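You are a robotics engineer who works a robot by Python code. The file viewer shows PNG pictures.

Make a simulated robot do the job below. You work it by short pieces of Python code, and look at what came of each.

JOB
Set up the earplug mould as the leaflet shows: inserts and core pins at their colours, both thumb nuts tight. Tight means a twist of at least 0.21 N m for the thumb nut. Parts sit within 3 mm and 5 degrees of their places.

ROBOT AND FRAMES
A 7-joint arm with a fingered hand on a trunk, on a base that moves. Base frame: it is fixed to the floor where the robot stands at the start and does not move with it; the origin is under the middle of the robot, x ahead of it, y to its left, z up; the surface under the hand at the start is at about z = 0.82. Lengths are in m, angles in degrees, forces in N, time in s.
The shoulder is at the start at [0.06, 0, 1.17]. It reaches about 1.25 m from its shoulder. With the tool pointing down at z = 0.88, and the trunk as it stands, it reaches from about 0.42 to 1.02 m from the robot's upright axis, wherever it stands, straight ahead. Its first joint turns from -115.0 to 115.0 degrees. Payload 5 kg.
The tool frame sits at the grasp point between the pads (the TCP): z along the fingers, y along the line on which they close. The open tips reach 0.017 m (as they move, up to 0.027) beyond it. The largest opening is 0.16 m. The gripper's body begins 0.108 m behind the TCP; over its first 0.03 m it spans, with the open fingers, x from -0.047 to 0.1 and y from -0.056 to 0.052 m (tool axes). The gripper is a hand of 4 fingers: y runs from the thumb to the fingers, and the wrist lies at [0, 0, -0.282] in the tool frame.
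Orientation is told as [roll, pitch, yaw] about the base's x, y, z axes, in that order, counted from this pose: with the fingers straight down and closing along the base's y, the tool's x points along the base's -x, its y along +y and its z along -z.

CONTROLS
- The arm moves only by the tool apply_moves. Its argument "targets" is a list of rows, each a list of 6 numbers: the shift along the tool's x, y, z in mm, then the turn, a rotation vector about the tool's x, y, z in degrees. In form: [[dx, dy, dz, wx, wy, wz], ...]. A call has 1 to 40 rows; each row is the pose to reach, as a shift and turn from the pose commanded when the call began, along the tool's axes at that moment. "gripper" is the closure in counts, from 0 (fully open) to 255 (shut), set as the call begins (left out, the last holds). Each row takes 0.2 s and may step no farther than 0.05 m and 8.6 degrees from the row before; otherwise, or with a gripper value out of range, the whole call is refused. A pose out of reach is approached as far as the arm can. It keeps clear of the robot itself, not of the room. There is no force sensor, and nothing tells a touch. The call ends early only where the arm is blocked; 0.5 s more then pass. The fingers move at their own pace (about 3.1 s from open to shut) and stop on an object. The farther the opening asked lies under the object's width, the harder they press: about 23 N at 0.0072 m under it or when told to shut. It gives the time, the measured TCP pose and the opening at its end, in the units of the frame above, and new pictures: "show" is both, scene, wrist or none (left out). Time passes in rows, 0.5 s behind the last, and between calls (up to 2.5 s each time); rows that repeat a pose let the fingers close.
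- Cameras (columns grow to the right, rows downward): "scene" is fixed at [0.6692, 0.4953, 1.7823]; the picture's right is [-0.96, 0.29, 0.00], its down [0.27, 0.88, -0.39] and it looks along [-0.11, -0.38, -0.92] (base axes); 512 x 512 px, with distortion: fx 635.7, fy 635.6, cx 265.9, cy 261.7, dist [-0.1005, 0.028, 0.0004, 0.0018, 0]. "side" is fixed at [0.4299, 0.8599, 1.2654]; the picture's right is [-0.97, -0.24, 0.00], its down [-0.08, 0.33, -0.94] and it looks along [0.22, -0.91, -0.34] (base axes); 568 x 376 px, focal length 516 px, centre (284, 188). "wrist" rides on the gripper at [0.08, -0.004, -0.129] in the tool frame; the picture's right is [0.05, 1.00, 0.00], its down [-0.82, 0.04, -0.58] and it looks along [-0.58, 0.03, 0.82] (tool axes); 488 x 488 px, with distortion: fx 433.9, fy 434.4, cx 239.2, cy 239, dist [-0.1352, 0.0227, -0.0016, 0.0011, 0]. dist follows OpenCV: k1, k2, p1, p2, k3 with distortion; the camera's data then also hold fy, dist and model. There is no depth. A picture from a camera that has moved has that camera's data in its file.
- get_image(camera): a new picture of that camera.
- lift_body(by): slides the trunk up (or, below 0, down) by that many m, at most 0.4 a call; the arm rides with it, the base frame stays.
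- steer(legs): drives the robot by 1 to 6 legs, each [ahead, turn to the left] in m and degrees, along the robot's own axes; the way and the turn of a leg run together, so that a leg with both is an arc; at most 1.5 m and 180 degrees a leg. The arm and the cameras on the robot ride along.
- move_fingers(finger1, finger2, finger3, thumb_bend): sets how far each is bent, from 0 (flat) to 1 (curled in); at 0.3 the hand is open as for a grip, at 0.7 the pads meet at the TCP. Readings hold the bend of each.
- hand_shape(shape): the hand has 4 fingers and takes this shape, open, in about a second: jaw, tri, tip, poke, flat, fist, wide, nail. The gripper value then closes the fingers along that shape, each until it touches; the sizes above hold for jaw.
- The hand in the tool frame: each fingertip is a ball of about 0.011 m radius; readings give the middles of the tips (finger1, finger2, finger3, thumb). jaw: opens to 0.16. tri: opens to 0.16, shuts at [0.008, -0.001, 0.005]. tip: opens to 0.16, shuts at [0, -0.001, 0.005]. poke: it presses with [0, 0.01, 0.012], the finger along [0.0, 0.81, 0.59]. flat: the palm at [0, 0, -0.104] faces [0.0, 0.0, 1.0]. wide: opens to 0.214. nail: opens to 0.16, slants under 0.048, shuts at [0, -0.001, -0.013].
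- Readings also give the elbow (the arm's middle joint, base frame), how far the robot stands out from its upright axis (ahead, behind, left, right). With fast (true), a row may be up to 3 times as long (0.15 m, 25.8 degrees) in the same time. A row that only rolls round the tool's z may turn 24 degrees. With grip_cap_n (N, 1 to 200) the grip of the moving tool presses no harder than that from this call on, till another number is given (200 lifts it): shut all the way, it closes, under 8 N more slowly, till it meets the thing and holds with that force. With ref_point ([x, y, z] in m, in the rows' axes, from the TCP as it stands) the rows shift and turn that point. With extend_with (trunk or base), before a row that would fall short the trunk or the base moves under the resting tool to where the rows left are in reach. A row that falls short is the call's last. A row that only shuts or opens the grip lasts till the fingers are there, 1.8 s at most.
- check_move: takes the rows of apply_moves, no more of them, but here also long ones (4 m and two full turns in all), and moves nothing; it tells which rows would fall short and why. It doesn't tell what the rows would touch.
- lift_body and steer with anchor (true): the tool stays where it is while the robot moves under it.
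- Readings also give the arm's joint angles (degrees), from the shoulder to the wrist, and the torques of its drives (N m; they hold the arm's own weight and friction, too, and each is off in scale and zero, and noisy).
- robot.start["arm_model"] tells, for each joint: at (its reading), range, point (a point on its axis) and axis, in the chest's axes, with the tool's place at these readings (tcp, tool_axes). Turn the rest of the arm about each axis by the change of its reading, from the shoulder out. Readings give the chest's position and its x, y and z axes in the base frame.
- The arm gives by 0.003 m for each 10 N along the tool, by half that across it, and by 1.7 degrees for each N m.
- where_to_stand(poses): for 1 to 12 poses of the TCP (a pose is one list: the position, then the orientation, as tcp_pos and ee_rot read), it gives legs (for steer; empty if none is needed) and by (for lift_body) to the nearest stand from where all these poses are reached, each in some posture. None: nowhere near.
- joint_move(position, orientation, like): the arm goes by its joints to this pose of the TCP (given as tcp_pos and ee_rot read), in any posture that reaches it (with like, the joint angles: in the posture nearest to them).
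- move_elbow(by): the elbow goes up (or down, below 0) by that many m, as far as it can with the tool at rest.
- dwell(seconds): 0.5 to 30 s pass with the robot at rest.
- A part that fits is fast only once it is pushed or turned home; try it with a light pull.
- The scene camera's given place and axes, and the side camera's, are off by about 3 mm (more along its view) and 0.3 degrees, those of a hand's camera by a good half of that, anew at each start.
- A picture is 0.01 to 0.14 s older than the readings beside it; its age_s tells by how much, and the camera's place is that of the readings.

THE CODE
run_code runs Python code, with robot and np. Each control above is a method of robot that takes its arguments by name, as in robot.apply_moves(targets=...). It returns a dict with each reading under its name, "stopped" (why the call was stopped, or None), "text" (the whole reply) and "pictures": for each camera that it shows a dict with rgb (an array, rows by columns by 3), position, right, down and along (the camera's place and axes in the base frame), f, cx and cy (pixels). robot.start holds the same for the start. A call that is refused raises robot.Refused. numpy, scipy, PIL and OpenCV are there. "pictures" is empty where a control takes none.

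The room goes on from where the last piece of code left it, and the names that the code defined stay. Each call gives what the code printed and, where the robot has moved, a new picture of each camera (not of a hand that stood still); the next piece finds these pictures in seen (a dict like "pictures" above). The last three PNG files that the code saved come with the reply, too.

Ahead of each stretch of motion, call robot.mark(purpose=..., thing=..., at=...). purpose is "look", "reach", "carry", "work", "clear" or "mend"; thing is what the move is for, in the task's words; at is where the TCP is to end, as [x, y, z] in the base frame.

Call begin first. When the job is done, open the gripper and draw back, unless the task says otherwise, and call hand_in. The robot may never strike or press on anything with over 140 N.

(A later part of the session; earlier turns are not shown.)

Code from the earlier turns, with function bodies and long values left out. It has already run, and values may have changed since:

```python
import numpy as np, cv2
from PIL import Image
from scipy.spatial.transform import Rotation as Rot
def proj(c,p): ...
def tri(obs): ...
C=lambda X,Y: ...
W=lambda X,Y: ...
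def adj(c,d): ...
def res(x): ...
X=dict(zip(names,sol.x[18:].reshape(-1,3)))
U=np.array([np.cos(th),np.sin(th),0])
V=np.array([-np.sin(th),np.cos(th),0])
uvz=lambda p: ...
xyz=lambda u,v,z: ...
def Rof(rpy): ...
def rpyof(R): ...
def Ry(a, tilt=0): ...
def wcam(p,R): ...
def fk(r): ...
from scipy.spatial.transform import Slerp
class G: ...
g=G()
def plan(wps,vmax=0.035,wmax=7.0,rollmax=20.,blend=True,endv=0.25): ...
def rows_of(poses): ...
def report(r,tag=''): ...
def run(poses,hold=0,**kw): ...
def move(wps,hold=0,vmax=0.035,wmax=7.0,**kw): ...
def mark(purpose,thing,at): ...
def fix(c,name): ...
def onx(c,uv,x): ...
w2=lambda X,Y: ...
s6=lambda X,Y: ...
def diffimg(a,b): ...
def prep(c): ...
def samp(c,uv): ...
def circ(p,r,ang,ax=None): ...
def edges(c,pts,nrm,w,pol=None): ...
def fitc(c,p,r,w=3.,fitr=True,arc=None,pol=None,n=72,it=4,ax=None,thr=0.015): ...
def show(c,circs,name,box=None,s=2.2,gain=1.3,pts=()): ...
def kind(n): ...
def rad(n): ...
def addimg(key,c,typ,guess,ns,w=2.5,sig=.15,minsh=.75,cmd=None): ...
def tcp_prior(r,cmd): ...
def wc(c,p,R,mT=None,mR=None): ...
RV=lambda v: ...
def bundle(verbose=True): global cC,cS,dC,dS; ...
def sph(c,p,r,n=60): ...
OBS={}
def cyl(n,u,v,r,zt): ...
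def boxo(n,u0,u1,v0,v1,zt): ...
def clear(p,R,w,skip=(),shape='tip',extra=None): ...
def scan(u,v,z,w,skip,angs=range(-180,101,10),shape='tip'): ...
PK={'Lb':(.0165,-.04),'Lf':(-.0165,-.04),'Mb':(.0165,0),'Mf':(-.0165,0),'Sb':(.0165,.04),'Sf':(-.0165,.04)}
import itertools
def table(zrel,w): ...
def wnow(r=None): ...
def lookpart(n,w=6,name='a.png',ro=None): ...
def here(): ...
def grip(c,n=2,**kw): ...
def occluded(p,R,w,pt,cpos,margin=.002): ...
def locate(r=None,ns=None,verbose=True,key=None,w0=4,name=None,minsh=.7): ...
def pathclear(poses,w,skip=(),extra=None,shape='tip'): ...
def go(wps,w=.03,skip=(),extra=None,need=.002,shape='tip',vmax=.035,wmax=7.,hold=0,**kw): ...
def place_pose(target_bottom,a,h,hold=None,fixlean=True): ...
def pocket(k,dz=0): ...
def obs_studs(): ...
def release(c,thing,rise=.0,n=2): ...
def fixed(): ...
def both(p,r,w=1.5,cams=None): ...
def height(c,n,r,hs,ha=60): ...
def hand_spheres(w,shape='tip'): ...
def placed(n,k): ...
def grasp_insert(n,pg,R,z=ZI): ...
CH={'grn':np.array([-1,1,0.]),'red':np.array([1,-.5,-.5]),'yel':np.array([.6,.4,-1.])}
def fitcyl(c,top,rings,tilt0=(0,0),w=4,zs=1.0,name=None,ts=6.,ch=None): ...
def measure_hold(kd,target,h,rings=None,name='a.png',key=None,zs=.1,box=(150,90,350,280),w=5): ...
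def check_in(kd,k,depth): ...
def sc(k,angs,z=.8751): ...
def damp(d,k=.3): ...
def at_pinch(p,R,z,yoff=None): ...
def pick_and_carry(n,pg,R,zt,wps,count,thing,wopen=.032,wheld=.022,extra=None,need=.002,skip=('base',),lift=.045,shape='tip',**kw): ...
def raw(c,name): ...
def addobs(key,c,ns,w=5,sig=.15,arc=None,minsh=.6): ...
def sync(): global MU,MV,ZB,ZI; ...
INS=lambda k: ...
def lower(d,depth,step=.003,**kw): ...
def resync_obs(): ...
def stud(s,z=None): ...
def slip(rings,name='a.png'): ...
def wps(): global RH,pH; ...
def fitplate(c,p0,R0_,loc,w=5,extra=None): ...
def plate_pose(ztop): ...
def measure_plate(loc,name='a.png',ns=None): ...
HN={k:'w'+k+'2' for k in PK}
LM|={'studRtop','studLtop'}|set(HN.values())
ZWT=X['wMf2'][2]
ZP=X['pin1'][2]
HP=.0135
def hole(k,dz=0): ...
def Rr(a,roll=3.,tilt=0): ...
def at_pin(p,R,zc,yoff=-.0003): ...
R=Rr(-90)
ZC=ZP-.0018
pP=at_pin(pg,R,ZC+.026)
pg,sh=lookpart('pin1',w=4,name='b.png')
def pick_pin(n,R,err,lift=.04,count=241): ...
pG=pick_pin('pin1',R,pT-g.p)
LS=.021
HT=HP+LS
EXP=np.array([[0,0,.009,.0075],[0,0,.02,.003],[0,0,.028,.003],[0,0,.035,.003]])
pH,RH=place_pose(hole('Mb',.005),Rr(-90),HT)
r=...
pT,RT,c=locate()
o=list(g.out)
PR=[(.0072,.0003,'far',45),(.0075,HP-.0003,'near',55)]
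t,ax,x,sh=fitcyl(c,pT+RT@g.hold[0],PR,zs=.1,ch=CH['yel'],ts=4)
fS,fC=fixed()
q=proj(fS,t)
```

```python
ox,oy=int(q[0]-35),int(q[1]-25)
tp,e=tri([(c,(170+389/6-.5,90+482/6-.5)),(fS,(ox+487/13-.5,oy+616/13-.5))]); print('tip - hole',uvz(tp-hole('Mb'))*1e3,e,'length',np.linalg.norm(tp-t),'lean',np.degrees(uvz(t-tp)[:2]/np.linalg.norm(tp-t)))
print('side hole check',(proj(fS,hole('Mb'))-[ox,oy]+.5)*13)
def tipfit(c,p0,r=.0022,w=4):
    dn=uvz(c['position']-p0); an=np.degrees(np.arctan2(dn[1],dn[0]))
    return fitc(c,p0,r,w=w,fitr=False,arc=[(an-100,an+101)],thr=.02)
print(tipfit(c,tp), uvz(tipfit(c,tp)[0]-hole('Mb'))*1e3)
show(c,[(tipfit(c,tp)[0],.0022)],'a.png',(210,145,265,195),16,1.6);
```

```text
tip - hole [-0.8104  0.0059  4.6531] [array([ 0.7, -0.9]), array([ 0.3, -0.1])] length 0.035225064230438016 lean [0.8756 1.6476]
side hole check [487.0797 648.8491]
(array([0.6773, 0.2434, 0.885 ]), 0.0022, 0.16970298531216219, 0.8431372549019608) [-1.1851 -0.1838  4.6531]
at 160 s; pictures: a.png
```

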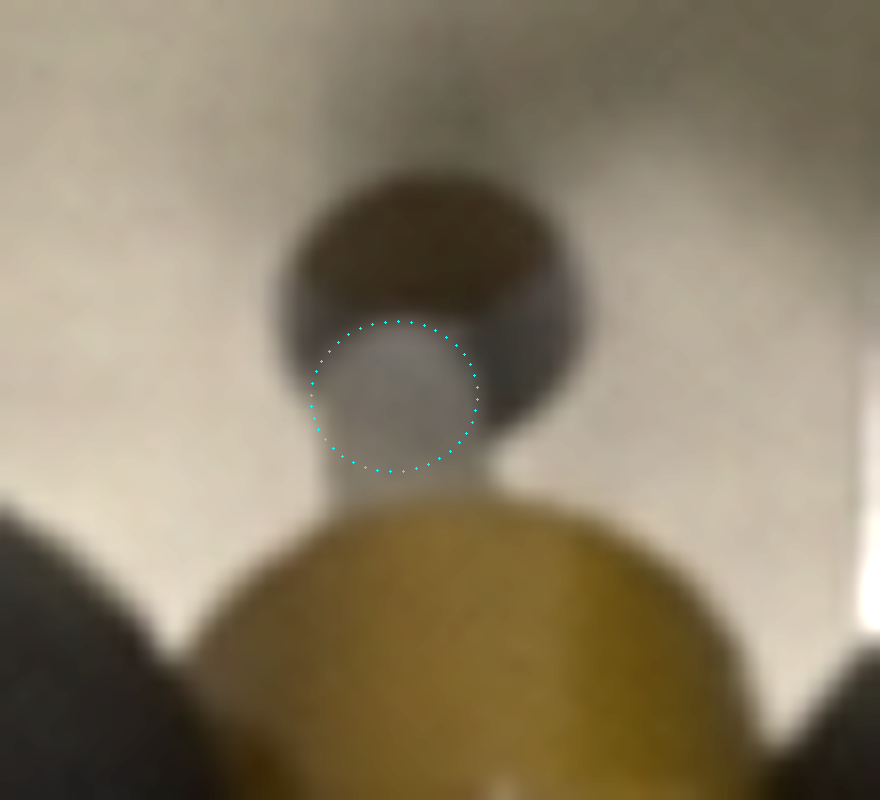

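```python
LS=.022; HT=HP+LS
ax=(t-tp)/np.linalg.norm(t-tp); g.hold=(RT.T@(t-pT),RT.T@ax); g.true=(pT,RT); print(g.hold)
d=.39*t+.61*tp-hole('Mb'); d[2]=tp[2]-ZWT
r=lower(damp(d),LS-.0055,step=.004,show='wrist')
pT,RT,c=locate(); aw=RT@g.hold[1]
t2,ax2,x,sh=fitcyl(c,pT+RT@g.hold[0],PR,zs=.1,ch=CH['yel'],ts=4,tilt0=np.degrees([aw@U,aw@V])); print(x,sh,'top-hole',uvz(t2-hole('Mb'))*1e3)
show(c,g.cyl+[(hole('Mb'),.00375)],'a.png',(170,90,320,260),6,1.3)
fS,fC=fixed(); q=proj(fS,t2); show(fS,[],'b.png',(q[0]-35,q[1]-25,q[0]+35,q[1]+45),13,1.3);
```

```text
(array([ 0.0002, -0.    ,  0.0027]), array([ 0.028 ,  0.0694, -0.9972]))
 t 161.5 uvz [0.5806 0.4276 0.9013] err mm [-0.1  0.1 -0.2] rot err [ 0.1  -0.03  0.08] w 0.0127 stopped None
located by 8 ['dotG', 'nutF', 'pin2', 'studRtop', 'wLb2', 'wSb2', 'wSf2', 'washF'] rms px 0.2 true-cmd mm [-0.    0.46 -0.22] rot [ 0.04 -0.12  0.11]
[-0.0374 -0.2316  0.0005  1.6307  0.6485] [1.0, 0.96] top-hole [ 0.5951  0.2793 18.2424]
at 161 s; pictures: scene, wrist, side, a.png, b.png
```

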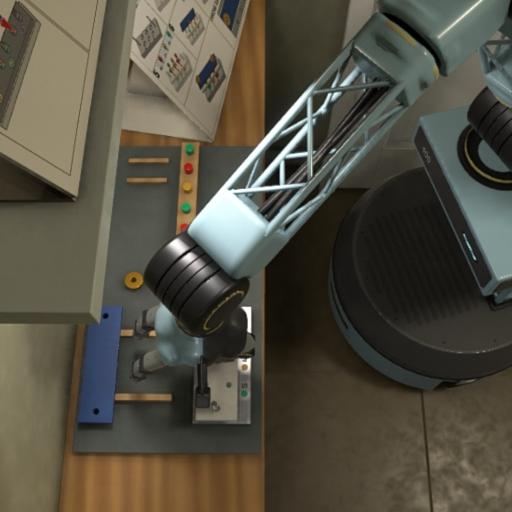

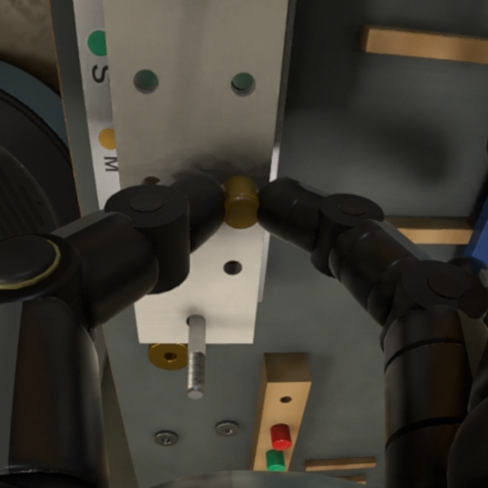

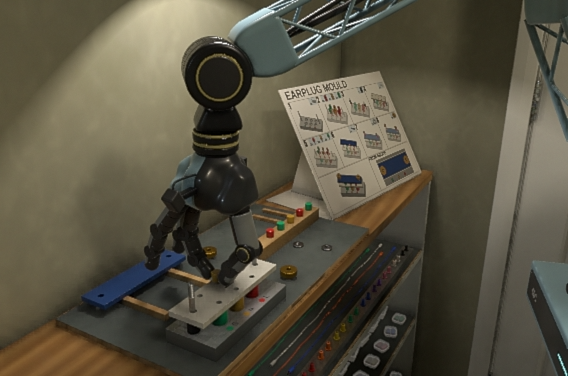

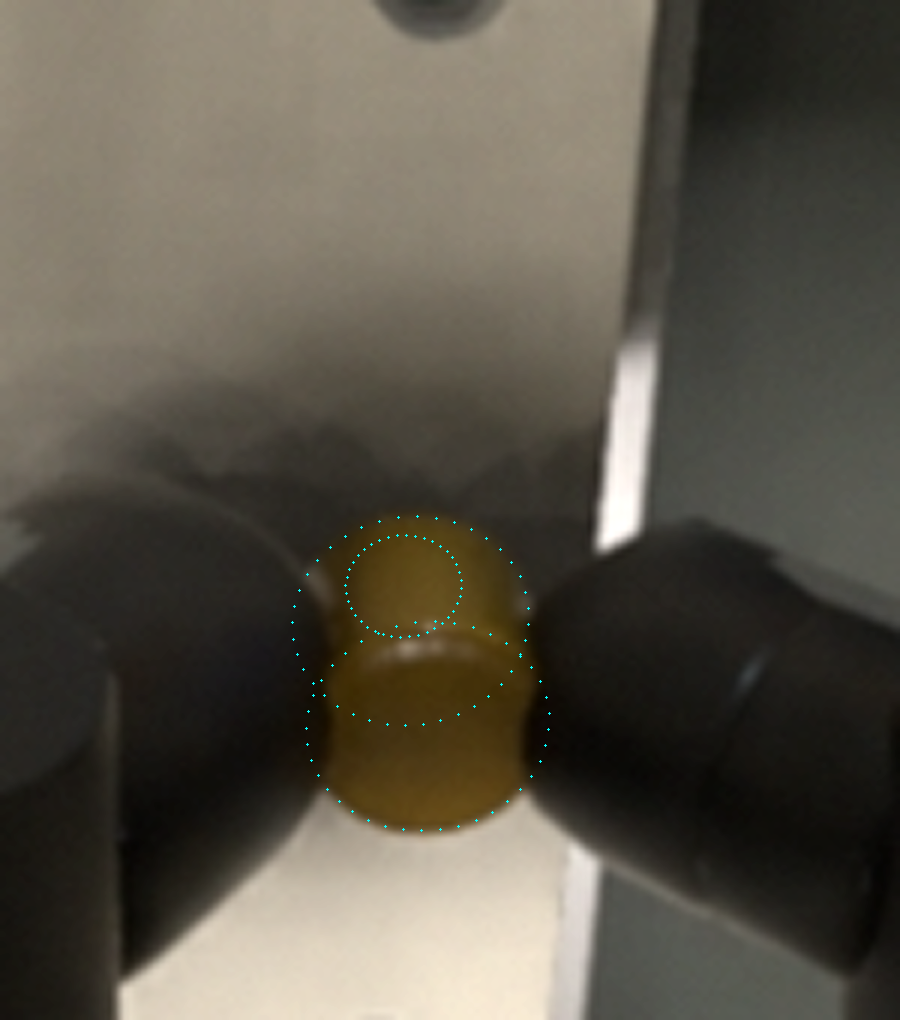

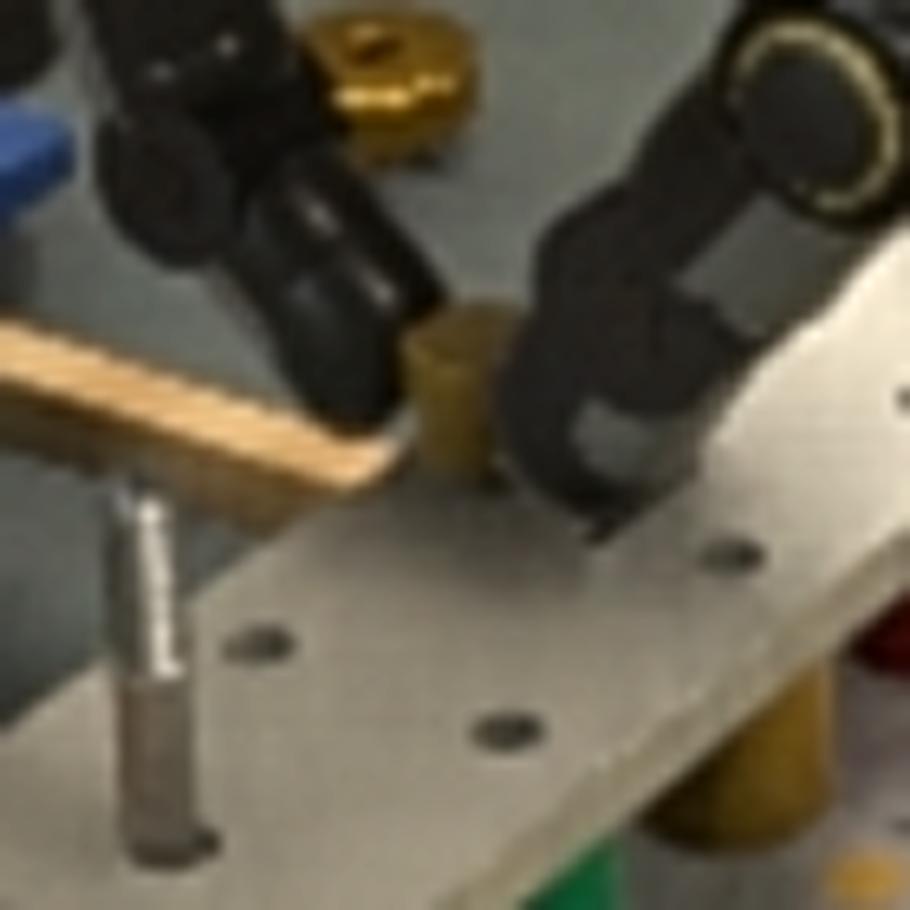

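```python
def pin_next(k,thing,n,a=-90,tilt=0):
    u,v,z=uvz(hole(k)); cyl('pn'+k,u,v,.0075,ZWT+HP); LM.discard(HN[k])
    mark('clear',thing,g.p+[0,0,.04])
    run([here()]*2,gripper=215)
    if n is None: return
    R=Rr(a,3,tilt); pP=at_pin(X[n],R,ZC+.026)
    col={1:'yellow',2:'red',3:'green',4:'yellow',5:'red',6:'green'}[int(n[-1])]
    mark('reach',col+' core pin',at_pin(X[n],R,ZC)); g.droop=True
    Rm=Slerp([0,1],Rot.from_matrix([g.R,R]))
    r=go([(g.p+[0,0,.02],g.R,.016),(xyz(uvz(g.p)[0]+.012,uvz(g.p)[1]-.008,.945),Rm(.1).as_matrix()),(xyz(.615,.33,.945),Rm(.7).as_matrix()),(np.r_[pP[:2],.912]+.01*V,R),(pP,R,.018)],w=.025,skip=('base','pn'+k,n),show='wrist',hold=1,need=.001)
    pT,RT,c=locate(); g.true=(pT,RT)
    kd={'yellow':'yel','red':'red','green':'grn'}[col]
    t,ax,x,sh=fitcyl(c,X[n],[(.0072,.0003,'far',70),(.0075,HP-.0003,'near',70)],zs=.1,ch=CH[kd],ts=.5,w=3); print(n,'off the map by',x[:2],sh)
    show(c,g.cyl,'a.png',(140,90,350,280),4,1.5)
    return R
def pins_seen(name='b.png'):
    fS,fC=fixed(); ks=[k for k in PK if 'pn'+k in OBS]
    for k in ks:
        kd={'L':'red','M':'yel','S':'grn'}[k[0]]
        ob=[]
        for cc in(fS,fC):
            pp,rr,e,sh=fitc(cc,hole(k,HP),.0073,w=1.5,fitr=False,arc=[(190,350)],pol=-CH[kd]); ob.append((cc,proj(cc,pp)))
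        p,e=tri(ob); print(k,'head top - hole',np.round(uvz(p-hole(k))*1e3,1))
    show(fS,[(hole(k,HP),.0075) for k in ks],name,(160,235,290,345),8,1.3)
R=pin_next('Mb','yellow core pin','pin2'); pins_seen()
```

```text
t 163.2 uvz [0.5805 0.4258 0.9027] err mm [-0.1 -1.8  1.2] rot err [ 0.19 -0.06  0.08] w 0.0287 stopped None
clearance 5.1 mm to white at row 0 of 10
 t 165.7 uvz [0.6246 0.209  0.8951] err mm [-0.1 -1.3 -1.7] rot err [ 0.19 -0.06  0.08] w 0.0253 stopped None
located by 5 ['pin2', 'pin3', 'pin4', 'pin5', 'pin6'] rms px 0.25 true-cmd mm [ 0.23 -1.16 -0.96] rot [ 0.13 -0.04 -0.04]
pin2 off the map by [-0.0748 -0.2521] [1.0, 0.92]
Mb head top - hole [ 0.7 -0.5 13.7]
at 166 s; pictures: scene, wrist, side, a.png, b.png
```

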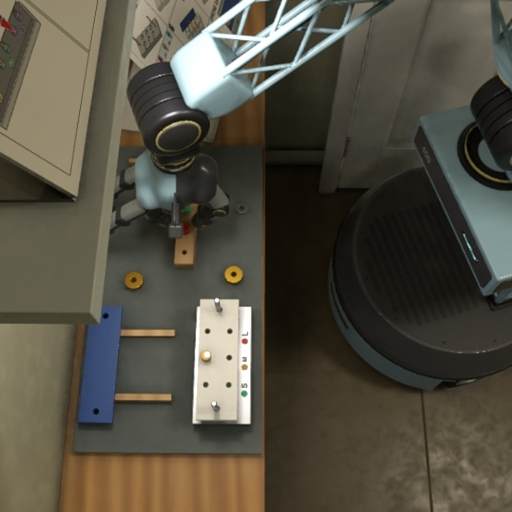

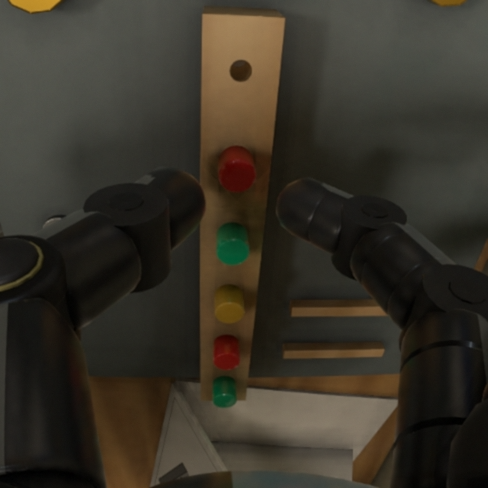

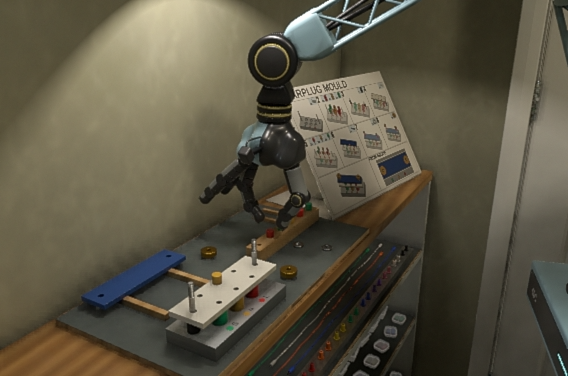

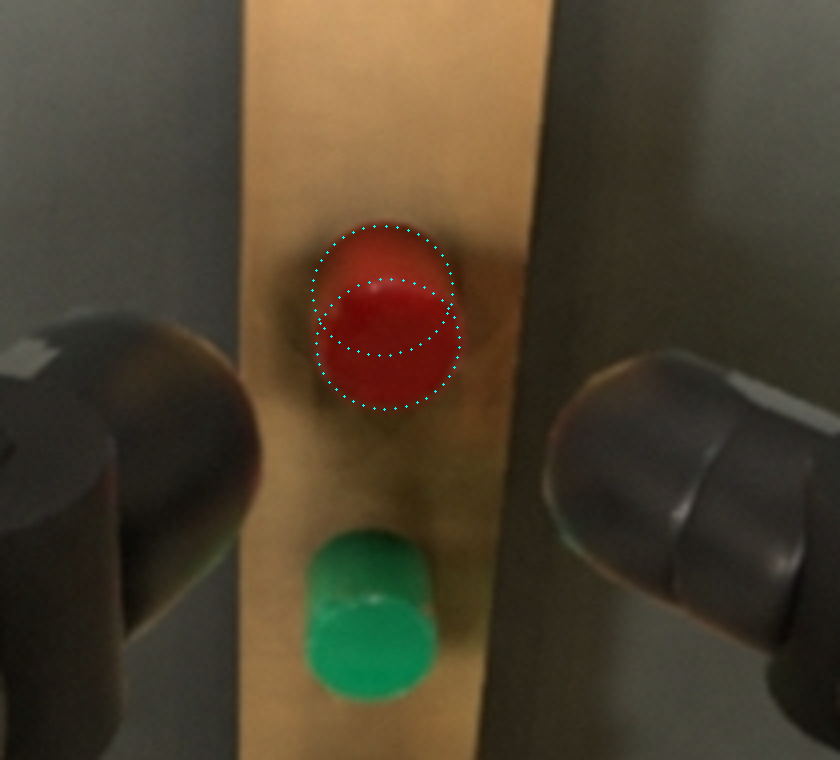

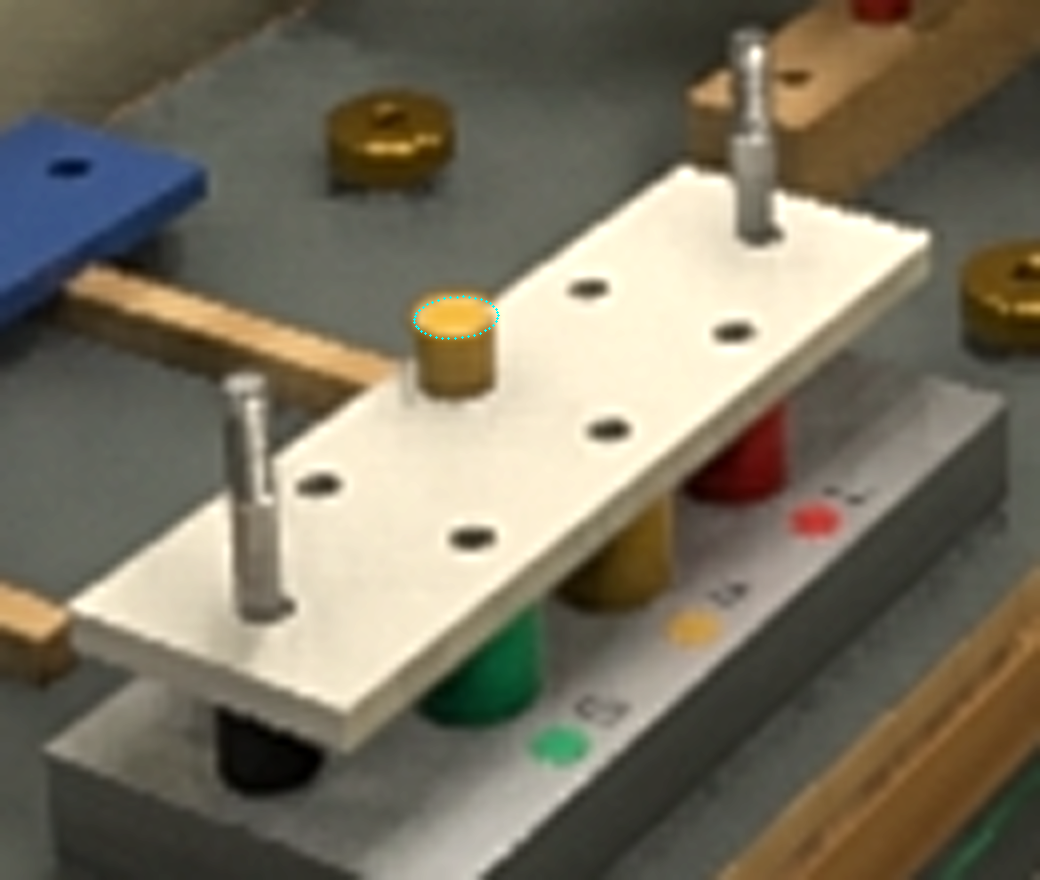

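```python
def pin_carry(n,k,R,a,thing,tilt=0):
    pG=pick_pin(n,R,g.true[0]-g.p)
    g.hold=(g.hold[0]+[0,.0003,0],R.T@RV(R[:,0]*np.radians(1.))@np.array([0,0,1.]))
    pH,RH=place_pose(hole(k,.005),Rr(a,3,tilt),HT); u,v,z=uvz(pH)
    mark('carry',thing,pH-[0,0,.02])
    Rm=Slerp([0,1],Rot.from_matrix([R,RH]))
    if k[1]=='b': w=[(xyz(.62,.32,.938),Rm(.7).as_matrix()),(xyz(u+.018,v-.012,.94),RH)]
    else: w=[(xyz(.60,.30,.955),Rm(.6).as_matrix()),(xyz(u+.02,v-.02,.965),RH)]
    w+=[(pH+[0,0,.009],RH,.022),(pH,RH,.012)]
    poses=plan([(pG+[0,0,.026],R,.012),(pG+[0,0,.045],R,.025)]+w,wmax=8.)
    sp=here(); g.p,g.R=poses[3]; d=pathclear(poses[4:],.014,('base',),EXP); g.p,g.R=sp
    print('clearance %.1f mm to %s at row %d of %d'%(d[0]*1e3,d[1],d[2],len(poses)))
    if d[0]<.002: raise RuntimeError('too close')
    r=run([here(),here()]+poses,hold=1,gripper=241,show='wrist')
    assert .009<r['grip_width']<.017
def pin_measure(k,w=4):
    kd={'L':'red','M':'yel','S':'grn'}[k[0]]
    pT,RT,c=locate(); o=list(g.out); aw=RT@g.hold[1]; g.true=(pT,RT); g.cam=c
    t,ax,x,sh=fitcyl(c,pT+RT@g.hold[0],PR,zs=.1,ch=CH[kd],ts=1,tilt0=np.degrees([aw@U,aw@V]))
    tp,_,e,s2=tipfit(c,t-aw*HT,w=w)
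    ax=(t-tp)/np.linalg.norm(t-tp)
    print('head',x,sh,'tip share',s2,'tip - hole',uvz(tp-hole(k))*1e3,'top - hole',uvz(t-hole(k))*1e3,'lean',np.degrees(uvz(ax)[:2]))
    a=show(c,o+g.cyl+[(tp,.0022,(255,0,255))],None,(195,130,285,240),8,1.4)
    fS,fC=fixed(); q=proj(fS,t); b=show(fS,[(tp,.0022,(255,0,255)),(t,.0075)],None,(q[0]-27,q[1]-15,q[0]+28,q[1]+40),16,1.3)
    Image.fromarray(np.hstack([a[:880],b[:880]])).save('a.png')
    g.pin=(t,tp,ax); return t,tp,ax
def pin_lower(k,dl,f=.61):
    t,tp,ax=g.pin; pT,RT=g.true; g.hold=(RT.T@(t-pT),RT.T@ax)
    d=(1-f)*t+f*tp-hole(k); d[2]=tp[2]-ZWT
    r=lower(damp(d),LS-dl,step=.004,show='wrist')
    kd={'L':'red','M':'yel','S':'grn'}[k[0]]
    pT,RT,c=locate(); aw=RT@g.hold[1]; t0=np.degrees([aw@U,aw@V])
    t2,ax2,x,sh=fitcyl(c,pT+RT@g.hold[0],PR,zs=.1,ch=CH[kd],ts=1,tilt0=t0); e=uvz(t2-hole(k,HP+dl))*1e3
    print('slip',x[:2],x[3:]-t0,sh,'top off',e); show(c,g.cyl,'c.png',(170,110,320,260),5,1.4)
    return np.hypot(*x[:2])<.8 and abs(e[2])<1.5 and np.hypot(*e[:2])<2
pin_carry('pin2','Lb',R,-97,'red core pin'); pin_measure('Lb');
```

```text
t 166.7 uvz [0.6241 0.2127 0.87  ] err mm [-0.4  1.6 -0.8] rot err [ 0.1  -0.03  0.08] w 0.0253 stopped None
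clearance 4.3 mm to studR at row 4 of 11
 t 170.6 uvz [0.5792 0.3874 0.924 ] err mm [-0.7 -0.4  0.5] rot err [0.17 0.14 0.28] w 0.0113 stopped None
located by 7 ['nutF', 'pin3', 'pin4', 'pin5', 'studRtop', 'wLb2', 'wMf2'] rms px 0.21 true-cmd mm [-0.63  0.28 -0.09] rot [0.23 0.08 0.27]
head [ 0.1755 -0.4837 -0.0001  0.1642  4.5231] [1.0, 0.89] tip share 0.8823529411764706 tip - hole [-0.7317 -1.793   4.9047] top - hole [-0.4586 -0.1947 40.4044] lean [0.4403 2.577 ]
at 171 s; pictures: scene, wrist, side, a.png
```

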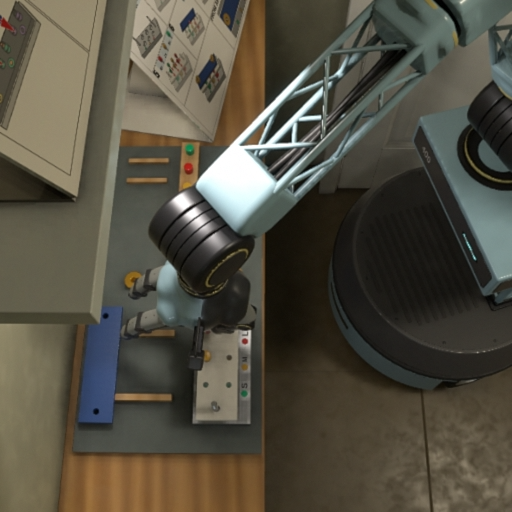

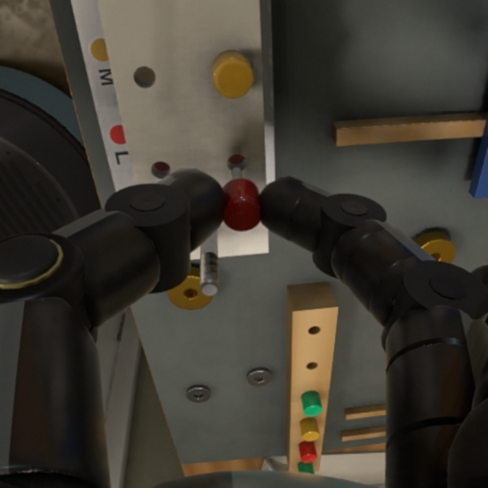

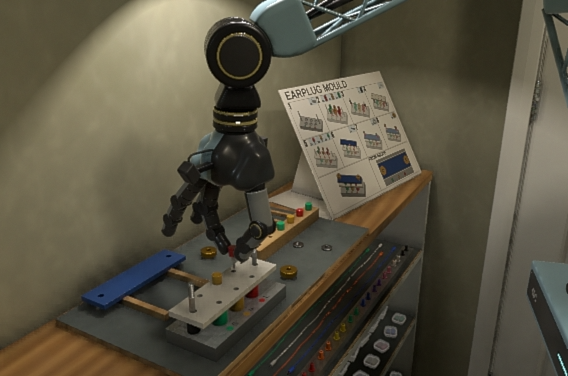

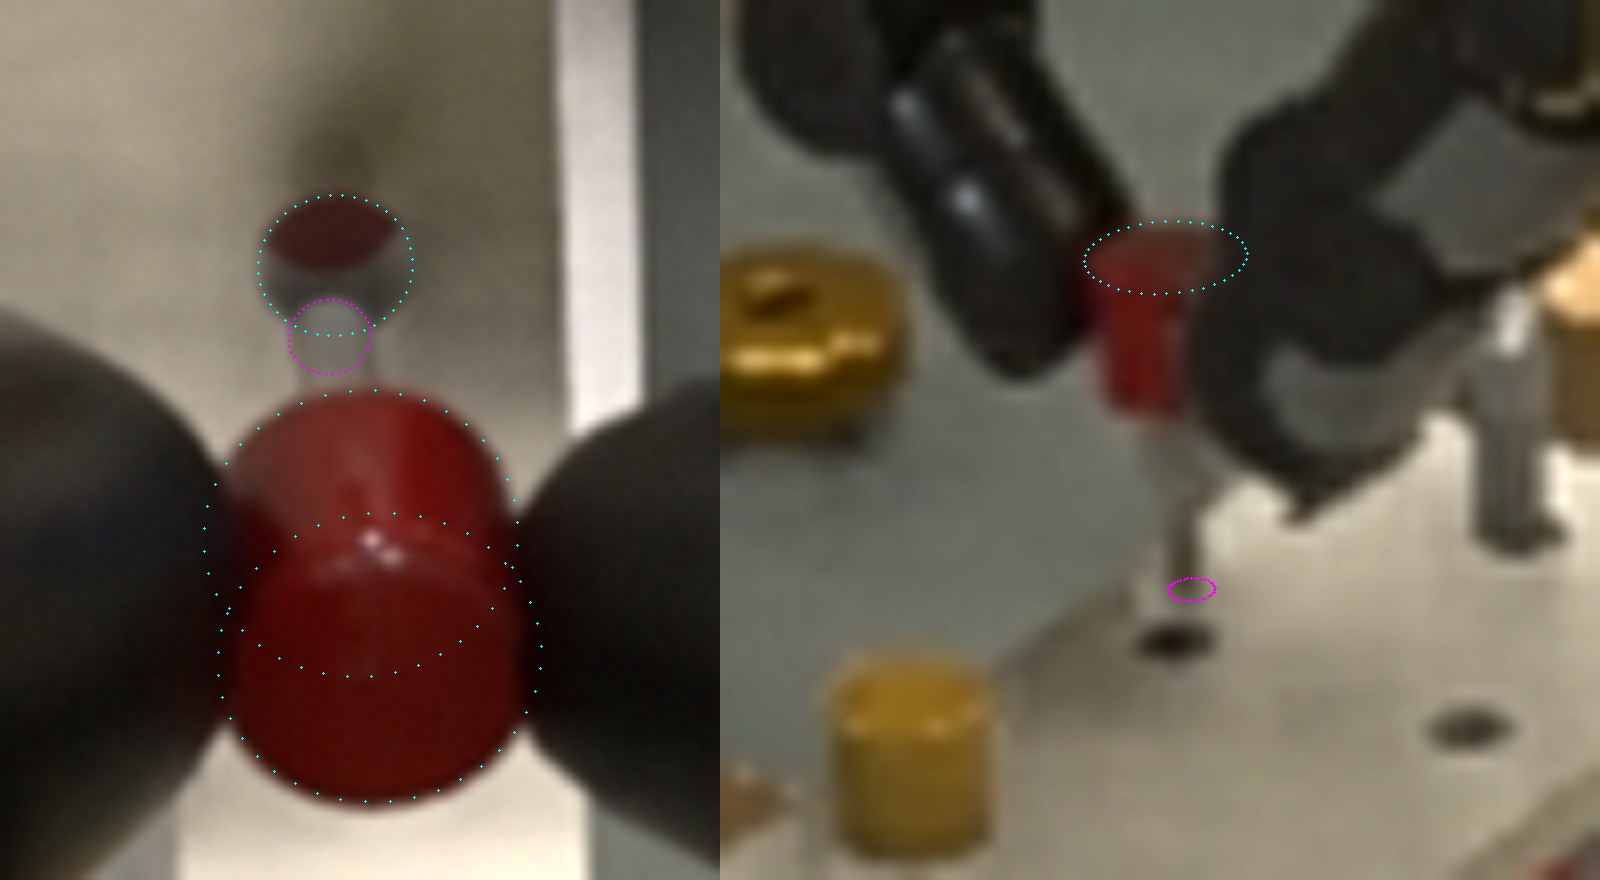

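```python
ok=pin_lower('Lb',.006,f=.7); assert ok
R=pin_next('Lb','red core pin','pin3'); pins_seen()
```

```text
t 172.5 uvz [0.5815 0.3888 0.9033] err mm [ 1.1 -0.4  0.7] rot err [0.17 0.14 0.28] w 0.0113 stopped None
located by 4 ['nutF', 'pin3', 'pin4', 'wMf2'] rms px 0.15 true-cmd mm [ 0.08  0.16 -0.19] rot [0.24 0.08 0.28]
slip [-0.0576 -0.1817] [-0.0085  0.0085] [1.0, 1.0] top off [ 0.6559  0.8991 -0.1238]
 t 174.4 uvz [0.5812 0.3888 0.9031] err mm [ 0.8 -0.4  0.5] rot err [0.17 0.14 0.28] w 0.0271 stopped None
clearance 4.0 mm to studR at row 3 of 10
 t 176.9 uvz [0.6252 0.1722 0.8963] err mm [ 0.8 -0.1 -0.5] rot err [ 0.07 -0.12 -0.22] w 0.0252 stopped None
located by 5 ['pin4', 'pin5', 'pin6', 'washB', 'washF'] rms px 0.18 true-cmd mm [ 0.52  0.19 -0.76] rot [ 0.01 -0.18 -0.2 ]
pin3 off the map by [ 0.0928 -0.1643] [1.0, 1.0]
Lb head top - hole [ 0.3  0.6 14. ]
Mb head top - hole [ 0.3 -0.5 13.8]
at 177 s; pictures: scene, wrist, side, c.png, a.png, b.png
```

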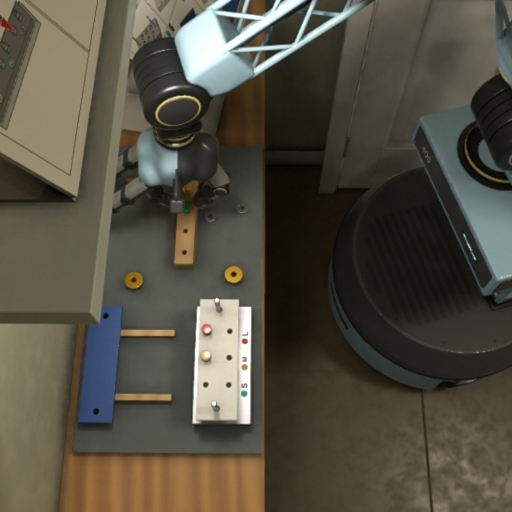

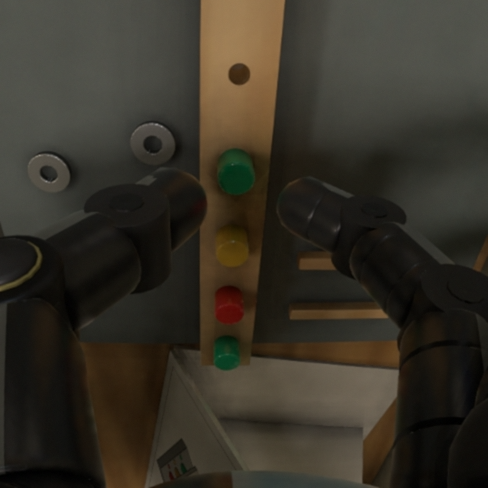

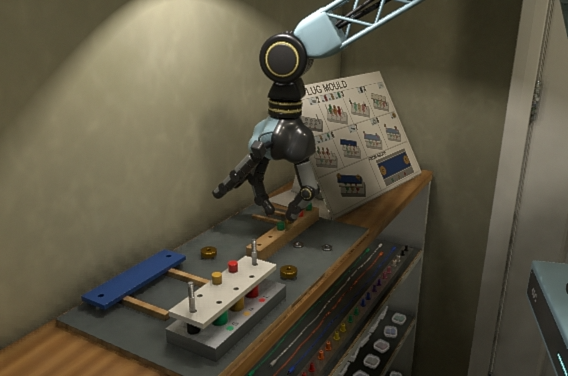

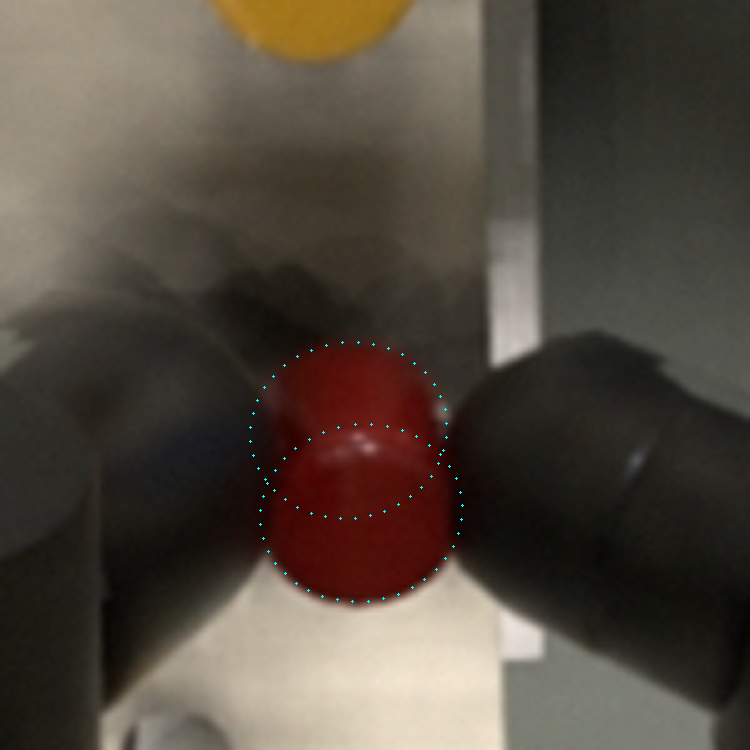

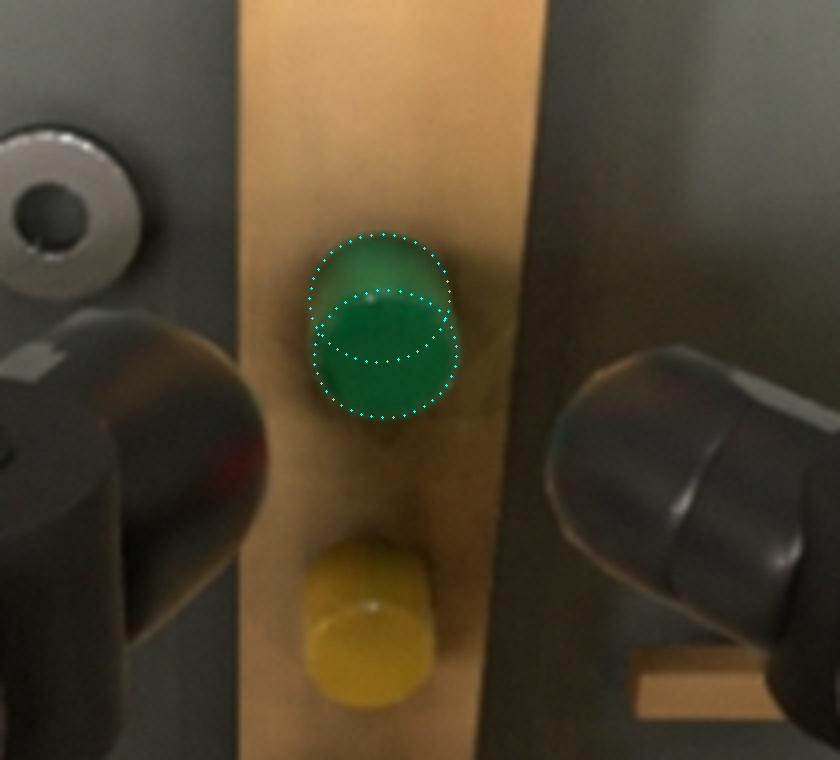

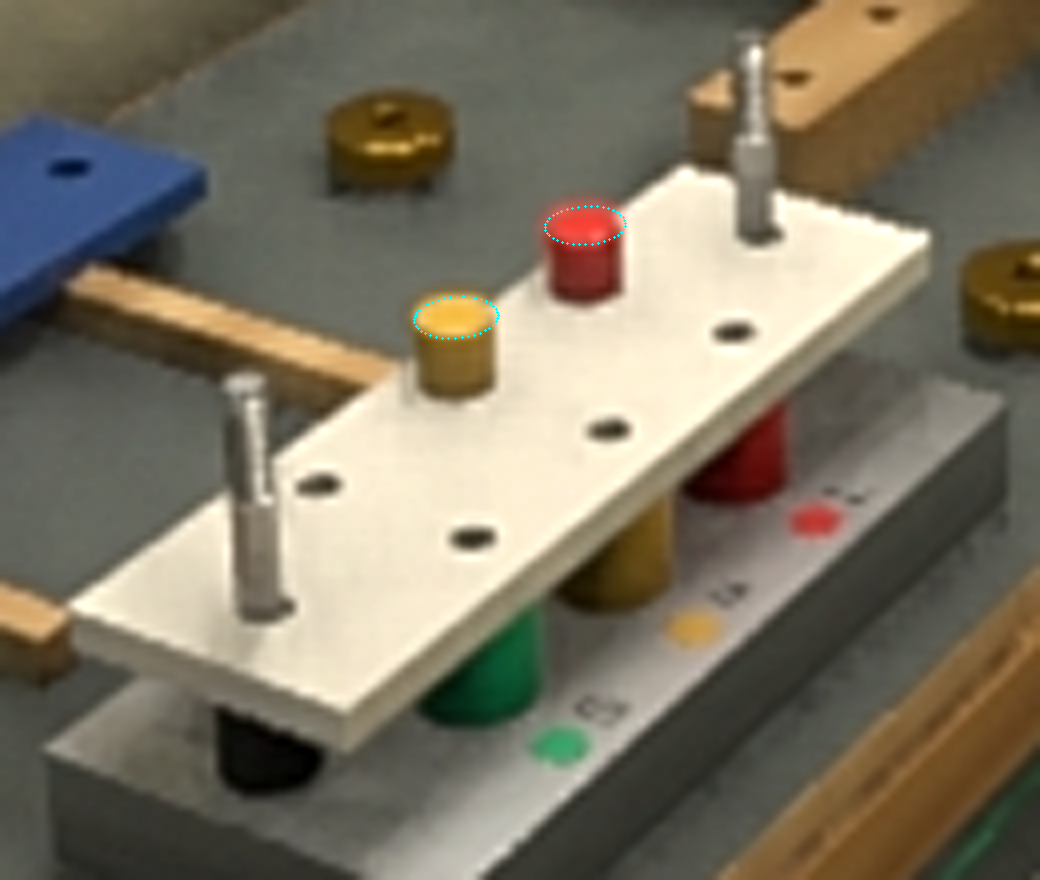

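```python
g.droop=True; sv=dict(OBS); angs=np.arange(-150,-29,3.)
rem=['Sb','Mf','Lf','Sf']; T={}
for k in rem:
    for tl in(-10,0,10):
        for o in rem+['fix']:
            if o==k: continue
            OBS.clear()
            if o=='fix': OBS.update({n:sv[n] for n in('studR','studL','pnMb','pnLb')})
            else: u,v,z=uvz(hole(o)); cyl(o,u,v,.0075,ZWT+HP)
            T[k,tl,o]=np.array([min(clear(at_pin(hole(k),Rr(a,3,tl),ZWT+HP+.007-.0018+dz),Rr(a,3,tl),.019)[0] for dz in((0,.01) if o=='fix' else (0,))) for a in angs])
OBS.clear(); OBS.update(sv)
resu=[]
for od in itertools.permutations(rem):
    cl=[]
    for i,k in enumerate(od):
        best=None
        for tl in(0,-10,10):
            d=T[k,tl,'fix']
            for o in od[:i]: d=np.minimum(d,T[k,tl,o])
            s=np.minimum(d,.006)-1e-5*np.abs(angs+90)-(.0008 if tl else 0); j=s.argmax()
            if best is None or s[j]>best[0]: best=(s[j],(k,float(angs[j]),tl,round(float(d[j])*1e3,1)))
        cl.append(best[1])
    resu.append((min(c[3] for c in cl),sum(min(c[3],6) for c in cl),cl))
resu.sort(key=lambda x:(-round(x[0]),-x[1]))
for x in resu[:10]: print(x)
```

```text
(5.5, 23.5, [('Mf', -135.0, 0, 6.0), ('Lf', -42.0, 0, 6.9), ('Sf', -90.0, 0, 19.8), ('Sb', -39.0, 0, 5.5)])
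(5.5, 23.5, [('Mf', -135.0, 0, 6.0), ('Sf', -90.0, 0, 19.8), ('Lf', -42.0, 0, 6.9), ('Sb', -39.0, 0, 5.5)])
(5.5, 23.5, [('Lf', -42.0, 0, 6.9), ('Mf', -135.0, 0, 6.0), ('Sf', -90.0, 0, 19.8), ('Sb', -39.0, 0, 5.5)])
(5.5, 23.5, [('Lf', -42.0, 0, 6.9), ('Sf', -90.0, 0, 19.8), ('Sb', -39.0, 0, 5.5), ('Mf', -135.0, 0, 6.0)])
(5.5, 23.5, [('Lf', -42.0, 0, 6.9), ('Sf', -90.0, 0, 19.8), ('Mf', -135.0, 0, 6.0), ('Sb', -39.0, 0, 5.5)])
(5.5, 23.5, [('Sf', -90.0, 0, 19.8), ('Mf', -135.0, 0, 6.0), ('Lf', -42.0, 0, 6.9), ('Sb', -39.0, 0, 5.5)])
(5.5, 23.5, [('Sf', -90.0, 0, 19.8), ('Lf', -42.0, 0, 6.9), ('Sb', -39.0, 0, 5.5), ('Mf', -135.0, 0, 6.0)])
(5.5, 23.5, [('Sf', -90.0, 0, 19.8), ('Lf', -42.0, 0, 6.9), ('Mf', -135.0, 0, 6.0), ('Sb', -39.0, 0, 5.5)])
(5.1, 23.1, [('Mf', -135.0, 0, 6.0), ('Lf', -42.0, 0, 6.9), ('Sb', -90.0, 0, 15.6), ('Sf', -132.0, 10, 5.1)])
(5.1, 23.1, [('Lf', -42.0, 0, 6.9), ('Sb', -90.0, 0, 15.6), ('Mf', -135.0, 0, 6.0), ('Sf', -132.0, 10, 5.1)])
at 177 s; pictures: none, as the robot has not moved
```

```python
def pin_carry(n,k,R,a,thing,tilt=0):
    pG=pick_pin(n,R,g.true[0]-g.p)
    g.hold=(g.hold[0]+[0,.0003,-.0003],R.T@RV(R[:,0]*np.radians(.8))@RV(R[:,1]*np.radians(0))@np.array([0,0,1.]))
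    pH,RH=place_pose(hole(k,.005),Rr(a,3,tilt),HT); u,v,z=uvz(pH)
    mark('carry',thing,pH-[0,0,.02])
    Rm=Slerp([0,1],Rot.from_matrix([R,RH]))
    best=None
    for w in([(xyz(.618,.31,.943),Rm(.6).as_matrix()),(xyz(.60,max(v-.035,.375),.948),RH),(xyz(u+.008,v-.004,.945),RH)],
             [(xyz(.595,.30,.958),Rm(.7).as_matrix()),(xyz(.585,max(v-.04,.36),.966),RH),(xyz(u+.004,v-.003,.955),RH)]):
        poses=plan([(pG+[0,0,.026],R,.012),(pG+[0,0,.045],R,.025)]+w+[(pH+[0,0,.009],RH,.02),(pH,RH,.012)],wmax=8.)
        sp=here(); g.p,g.R=poses[3]; d=pathclear(poses[4:],.014,('base',),EXP); g.p,g.R=sp
        print('clearance %.1f mm to %s at row %d of %d'%(d[0]*1e3,d[1],d[2],len(poses)))
        if d[0]>.004: break
    else: raise RuntimeError('too close')
    r=run([here(),here()]+poses,hold=1,gripper=241,show='wrist')
    assert .009<r['grip_width']<.017
pin_carry('pin3','Sf',R,-90,'green core pin'); pin_measure('Sf');
```

```text
t 177.9 uvz [0.6241 0.1726 0.8702] err mm [ 0.1  0.5 -0.6] rot err [-0.03 -0.1  -0.22] w 0.0252 stopped None
clearance 5.0 mm to white at row 10 of 15
 t 182.3 uvz [0.5477 0.4679 0.9222] err mm [ 0.9  0.3 -1. ] rot err [0.25 0.13 0.08] w 0.0118 stopped None
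located by 8 ['dotG', 'nutF', 'studRtop', 'wLf2', 'wMf2', 'wSb2', 'wSf2', 'washF'] rms px 0.09 true-cmd mm [-0.32  0.19 -1.  ] rot [0.1  0.07 0.17]
head [-0.4842  0.1412 -0.0002  0.0124  3.6134] [1.0, 0.75] tip share 0.8627450980392157 tip - hole [-0.8678 -0.8393  3.9994] top - hole [-0.806   0.331  39.4993] lean [0.0996 1.8878]
at 182 s; pictures: scene, wrist, side, a.png
```

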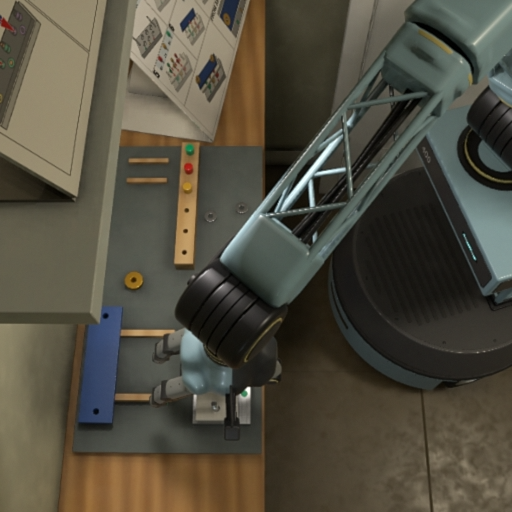

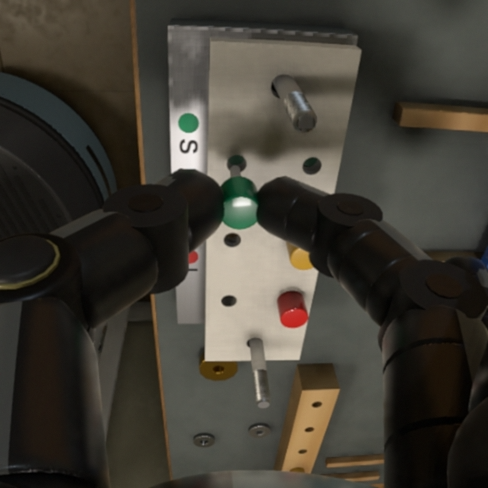

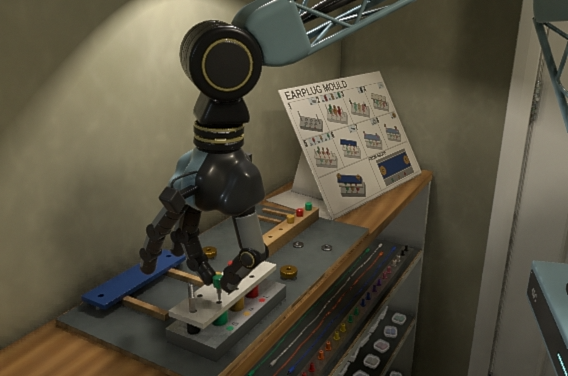

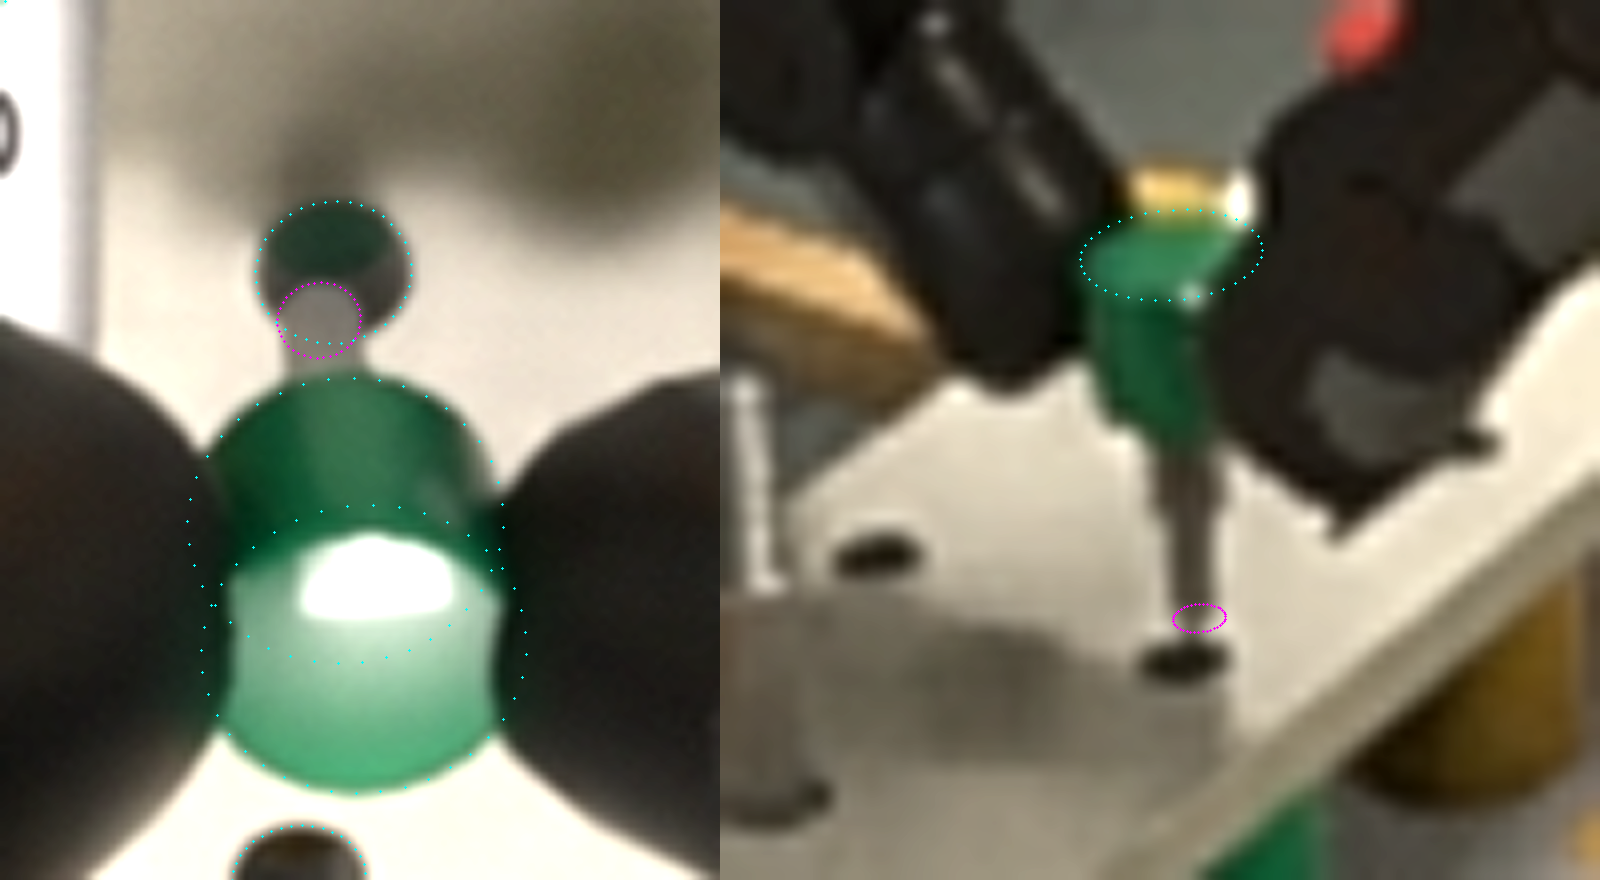

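```python
g.pin=(g.pin[0]+.0002*U,g.pin[1]+.0003*U,g.pin[2])
ok=pin_lower('Sf',.005,f=.7); assert ok
def pin_next(k,thing,n,a=-90,tilt=0):
    u,v,z=uvz(hole(k)); cyl('pn'+k,u,v,.0075,ZWT+HP); LM.discard(HN[k])
    mark('clear',thing,g.p+[0,0,.04])
    run([here()]*2,gripper=216)
    if n is None: return
    R=Rr(a,3,tilt); pP=at_pin(X[n],R,ZC+.026)
    col={1:'yellow',2:'red',3:'green',4:'yellow',5:'red',6:'green'}[int(n[-1])]
    mark('reach',col+' core pin',at_pin(X[n],R,ZC)); g.droop=True
    Rm=Slerp([0,1],Rot.from_matrix([g.R,R]))
    r=go([(g.p+[0,0,.022],g.R,.016),(xyz(uvz(g.p)[0]+.004,uvz(g.p)[1]-.004,.95),Rm(.03).as_matrix()),(xyz(.595,.32,.953),Rm(.6).as_matrix()),(np.r_[pP[:2],.912]+.012*V,R),(pP,R,.018)],w=.025,skip=('base','white','pn'+k,n),show='wrist',hold=1,need=.001,wmax=8)
    pT,RT,c=locate(); g.true=(pT,RT)
    kd={'yellow':'yel','red':'red','green':'grn'}[col]
    t,ax,x,sh=fitcyl(c,X[n],[(.0072,.0003,'far',70),(.0075,HP-.0003,'near',70)],zs=.1,ch=CH[kd],ts=.5,w=3); print(n,'off the map by',x[:2],sh)
    show(c,g.cyl,'a.png',(140,90,350,280),4,1.5)
    return R
R=pin_next('Sf','green core pin','pin4',a=-100); pins_seen()
```

```text
t 184.1 uvz [0.5477 0.4676 0.9015] err mm [ 0.5 -0.6 -0.4] rot err [0.25 0.13 0.08] w 0.0117 stopped None
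located by 6 ['dotG', 'dotR', 'studLtop', 'studRtop', 'wLf2', 'wMf2'] rms px 0.07 true-cmd mm [-0.13 -0.24 -0.83] rot [0.16 0.08 0.13]
slip [-0.3844 -0.2812] [ 0.0128 -1.3385] [1.0, 0.96] top off [-0.3169  0.1723 -0.1215]
 t 185.8 uvz [0.5476 0.4674 0.9016] err mm [ 0.3 -0.7 -0.3] rot err [0.25 0.13 0.08] w 0.0246 stopped None
clearance 9.4 mm to studR at row 5 of 14
 t 189.1 uvz [0.6255 0.1328 0.8969] err mm [ 1.2 -1.5  0.1] rot err [ 0.22 -0.    0.08] w 0.0246 stopped None
located by 5 ['pin4', 'pin5', 'pin6', 'washB', 'washF'] rms px 0.12 true-cmd mm [ 0.25 -0.92 -0.44] rot [ 0.09 -0.03  0.11]
pin4 off the map by [ 0.0709 -0.063 ] [1.0, 1.0]
Lb head top - hole [ 0.3  0.6 14. ]
Mb head top - hole [ 0.5 -0.4 13.7]
Sf head top - hole [ 0.7 -1.  12.3]
at 189 s; pictures: scene, wrist, side, c.png, a.png, b.png
```

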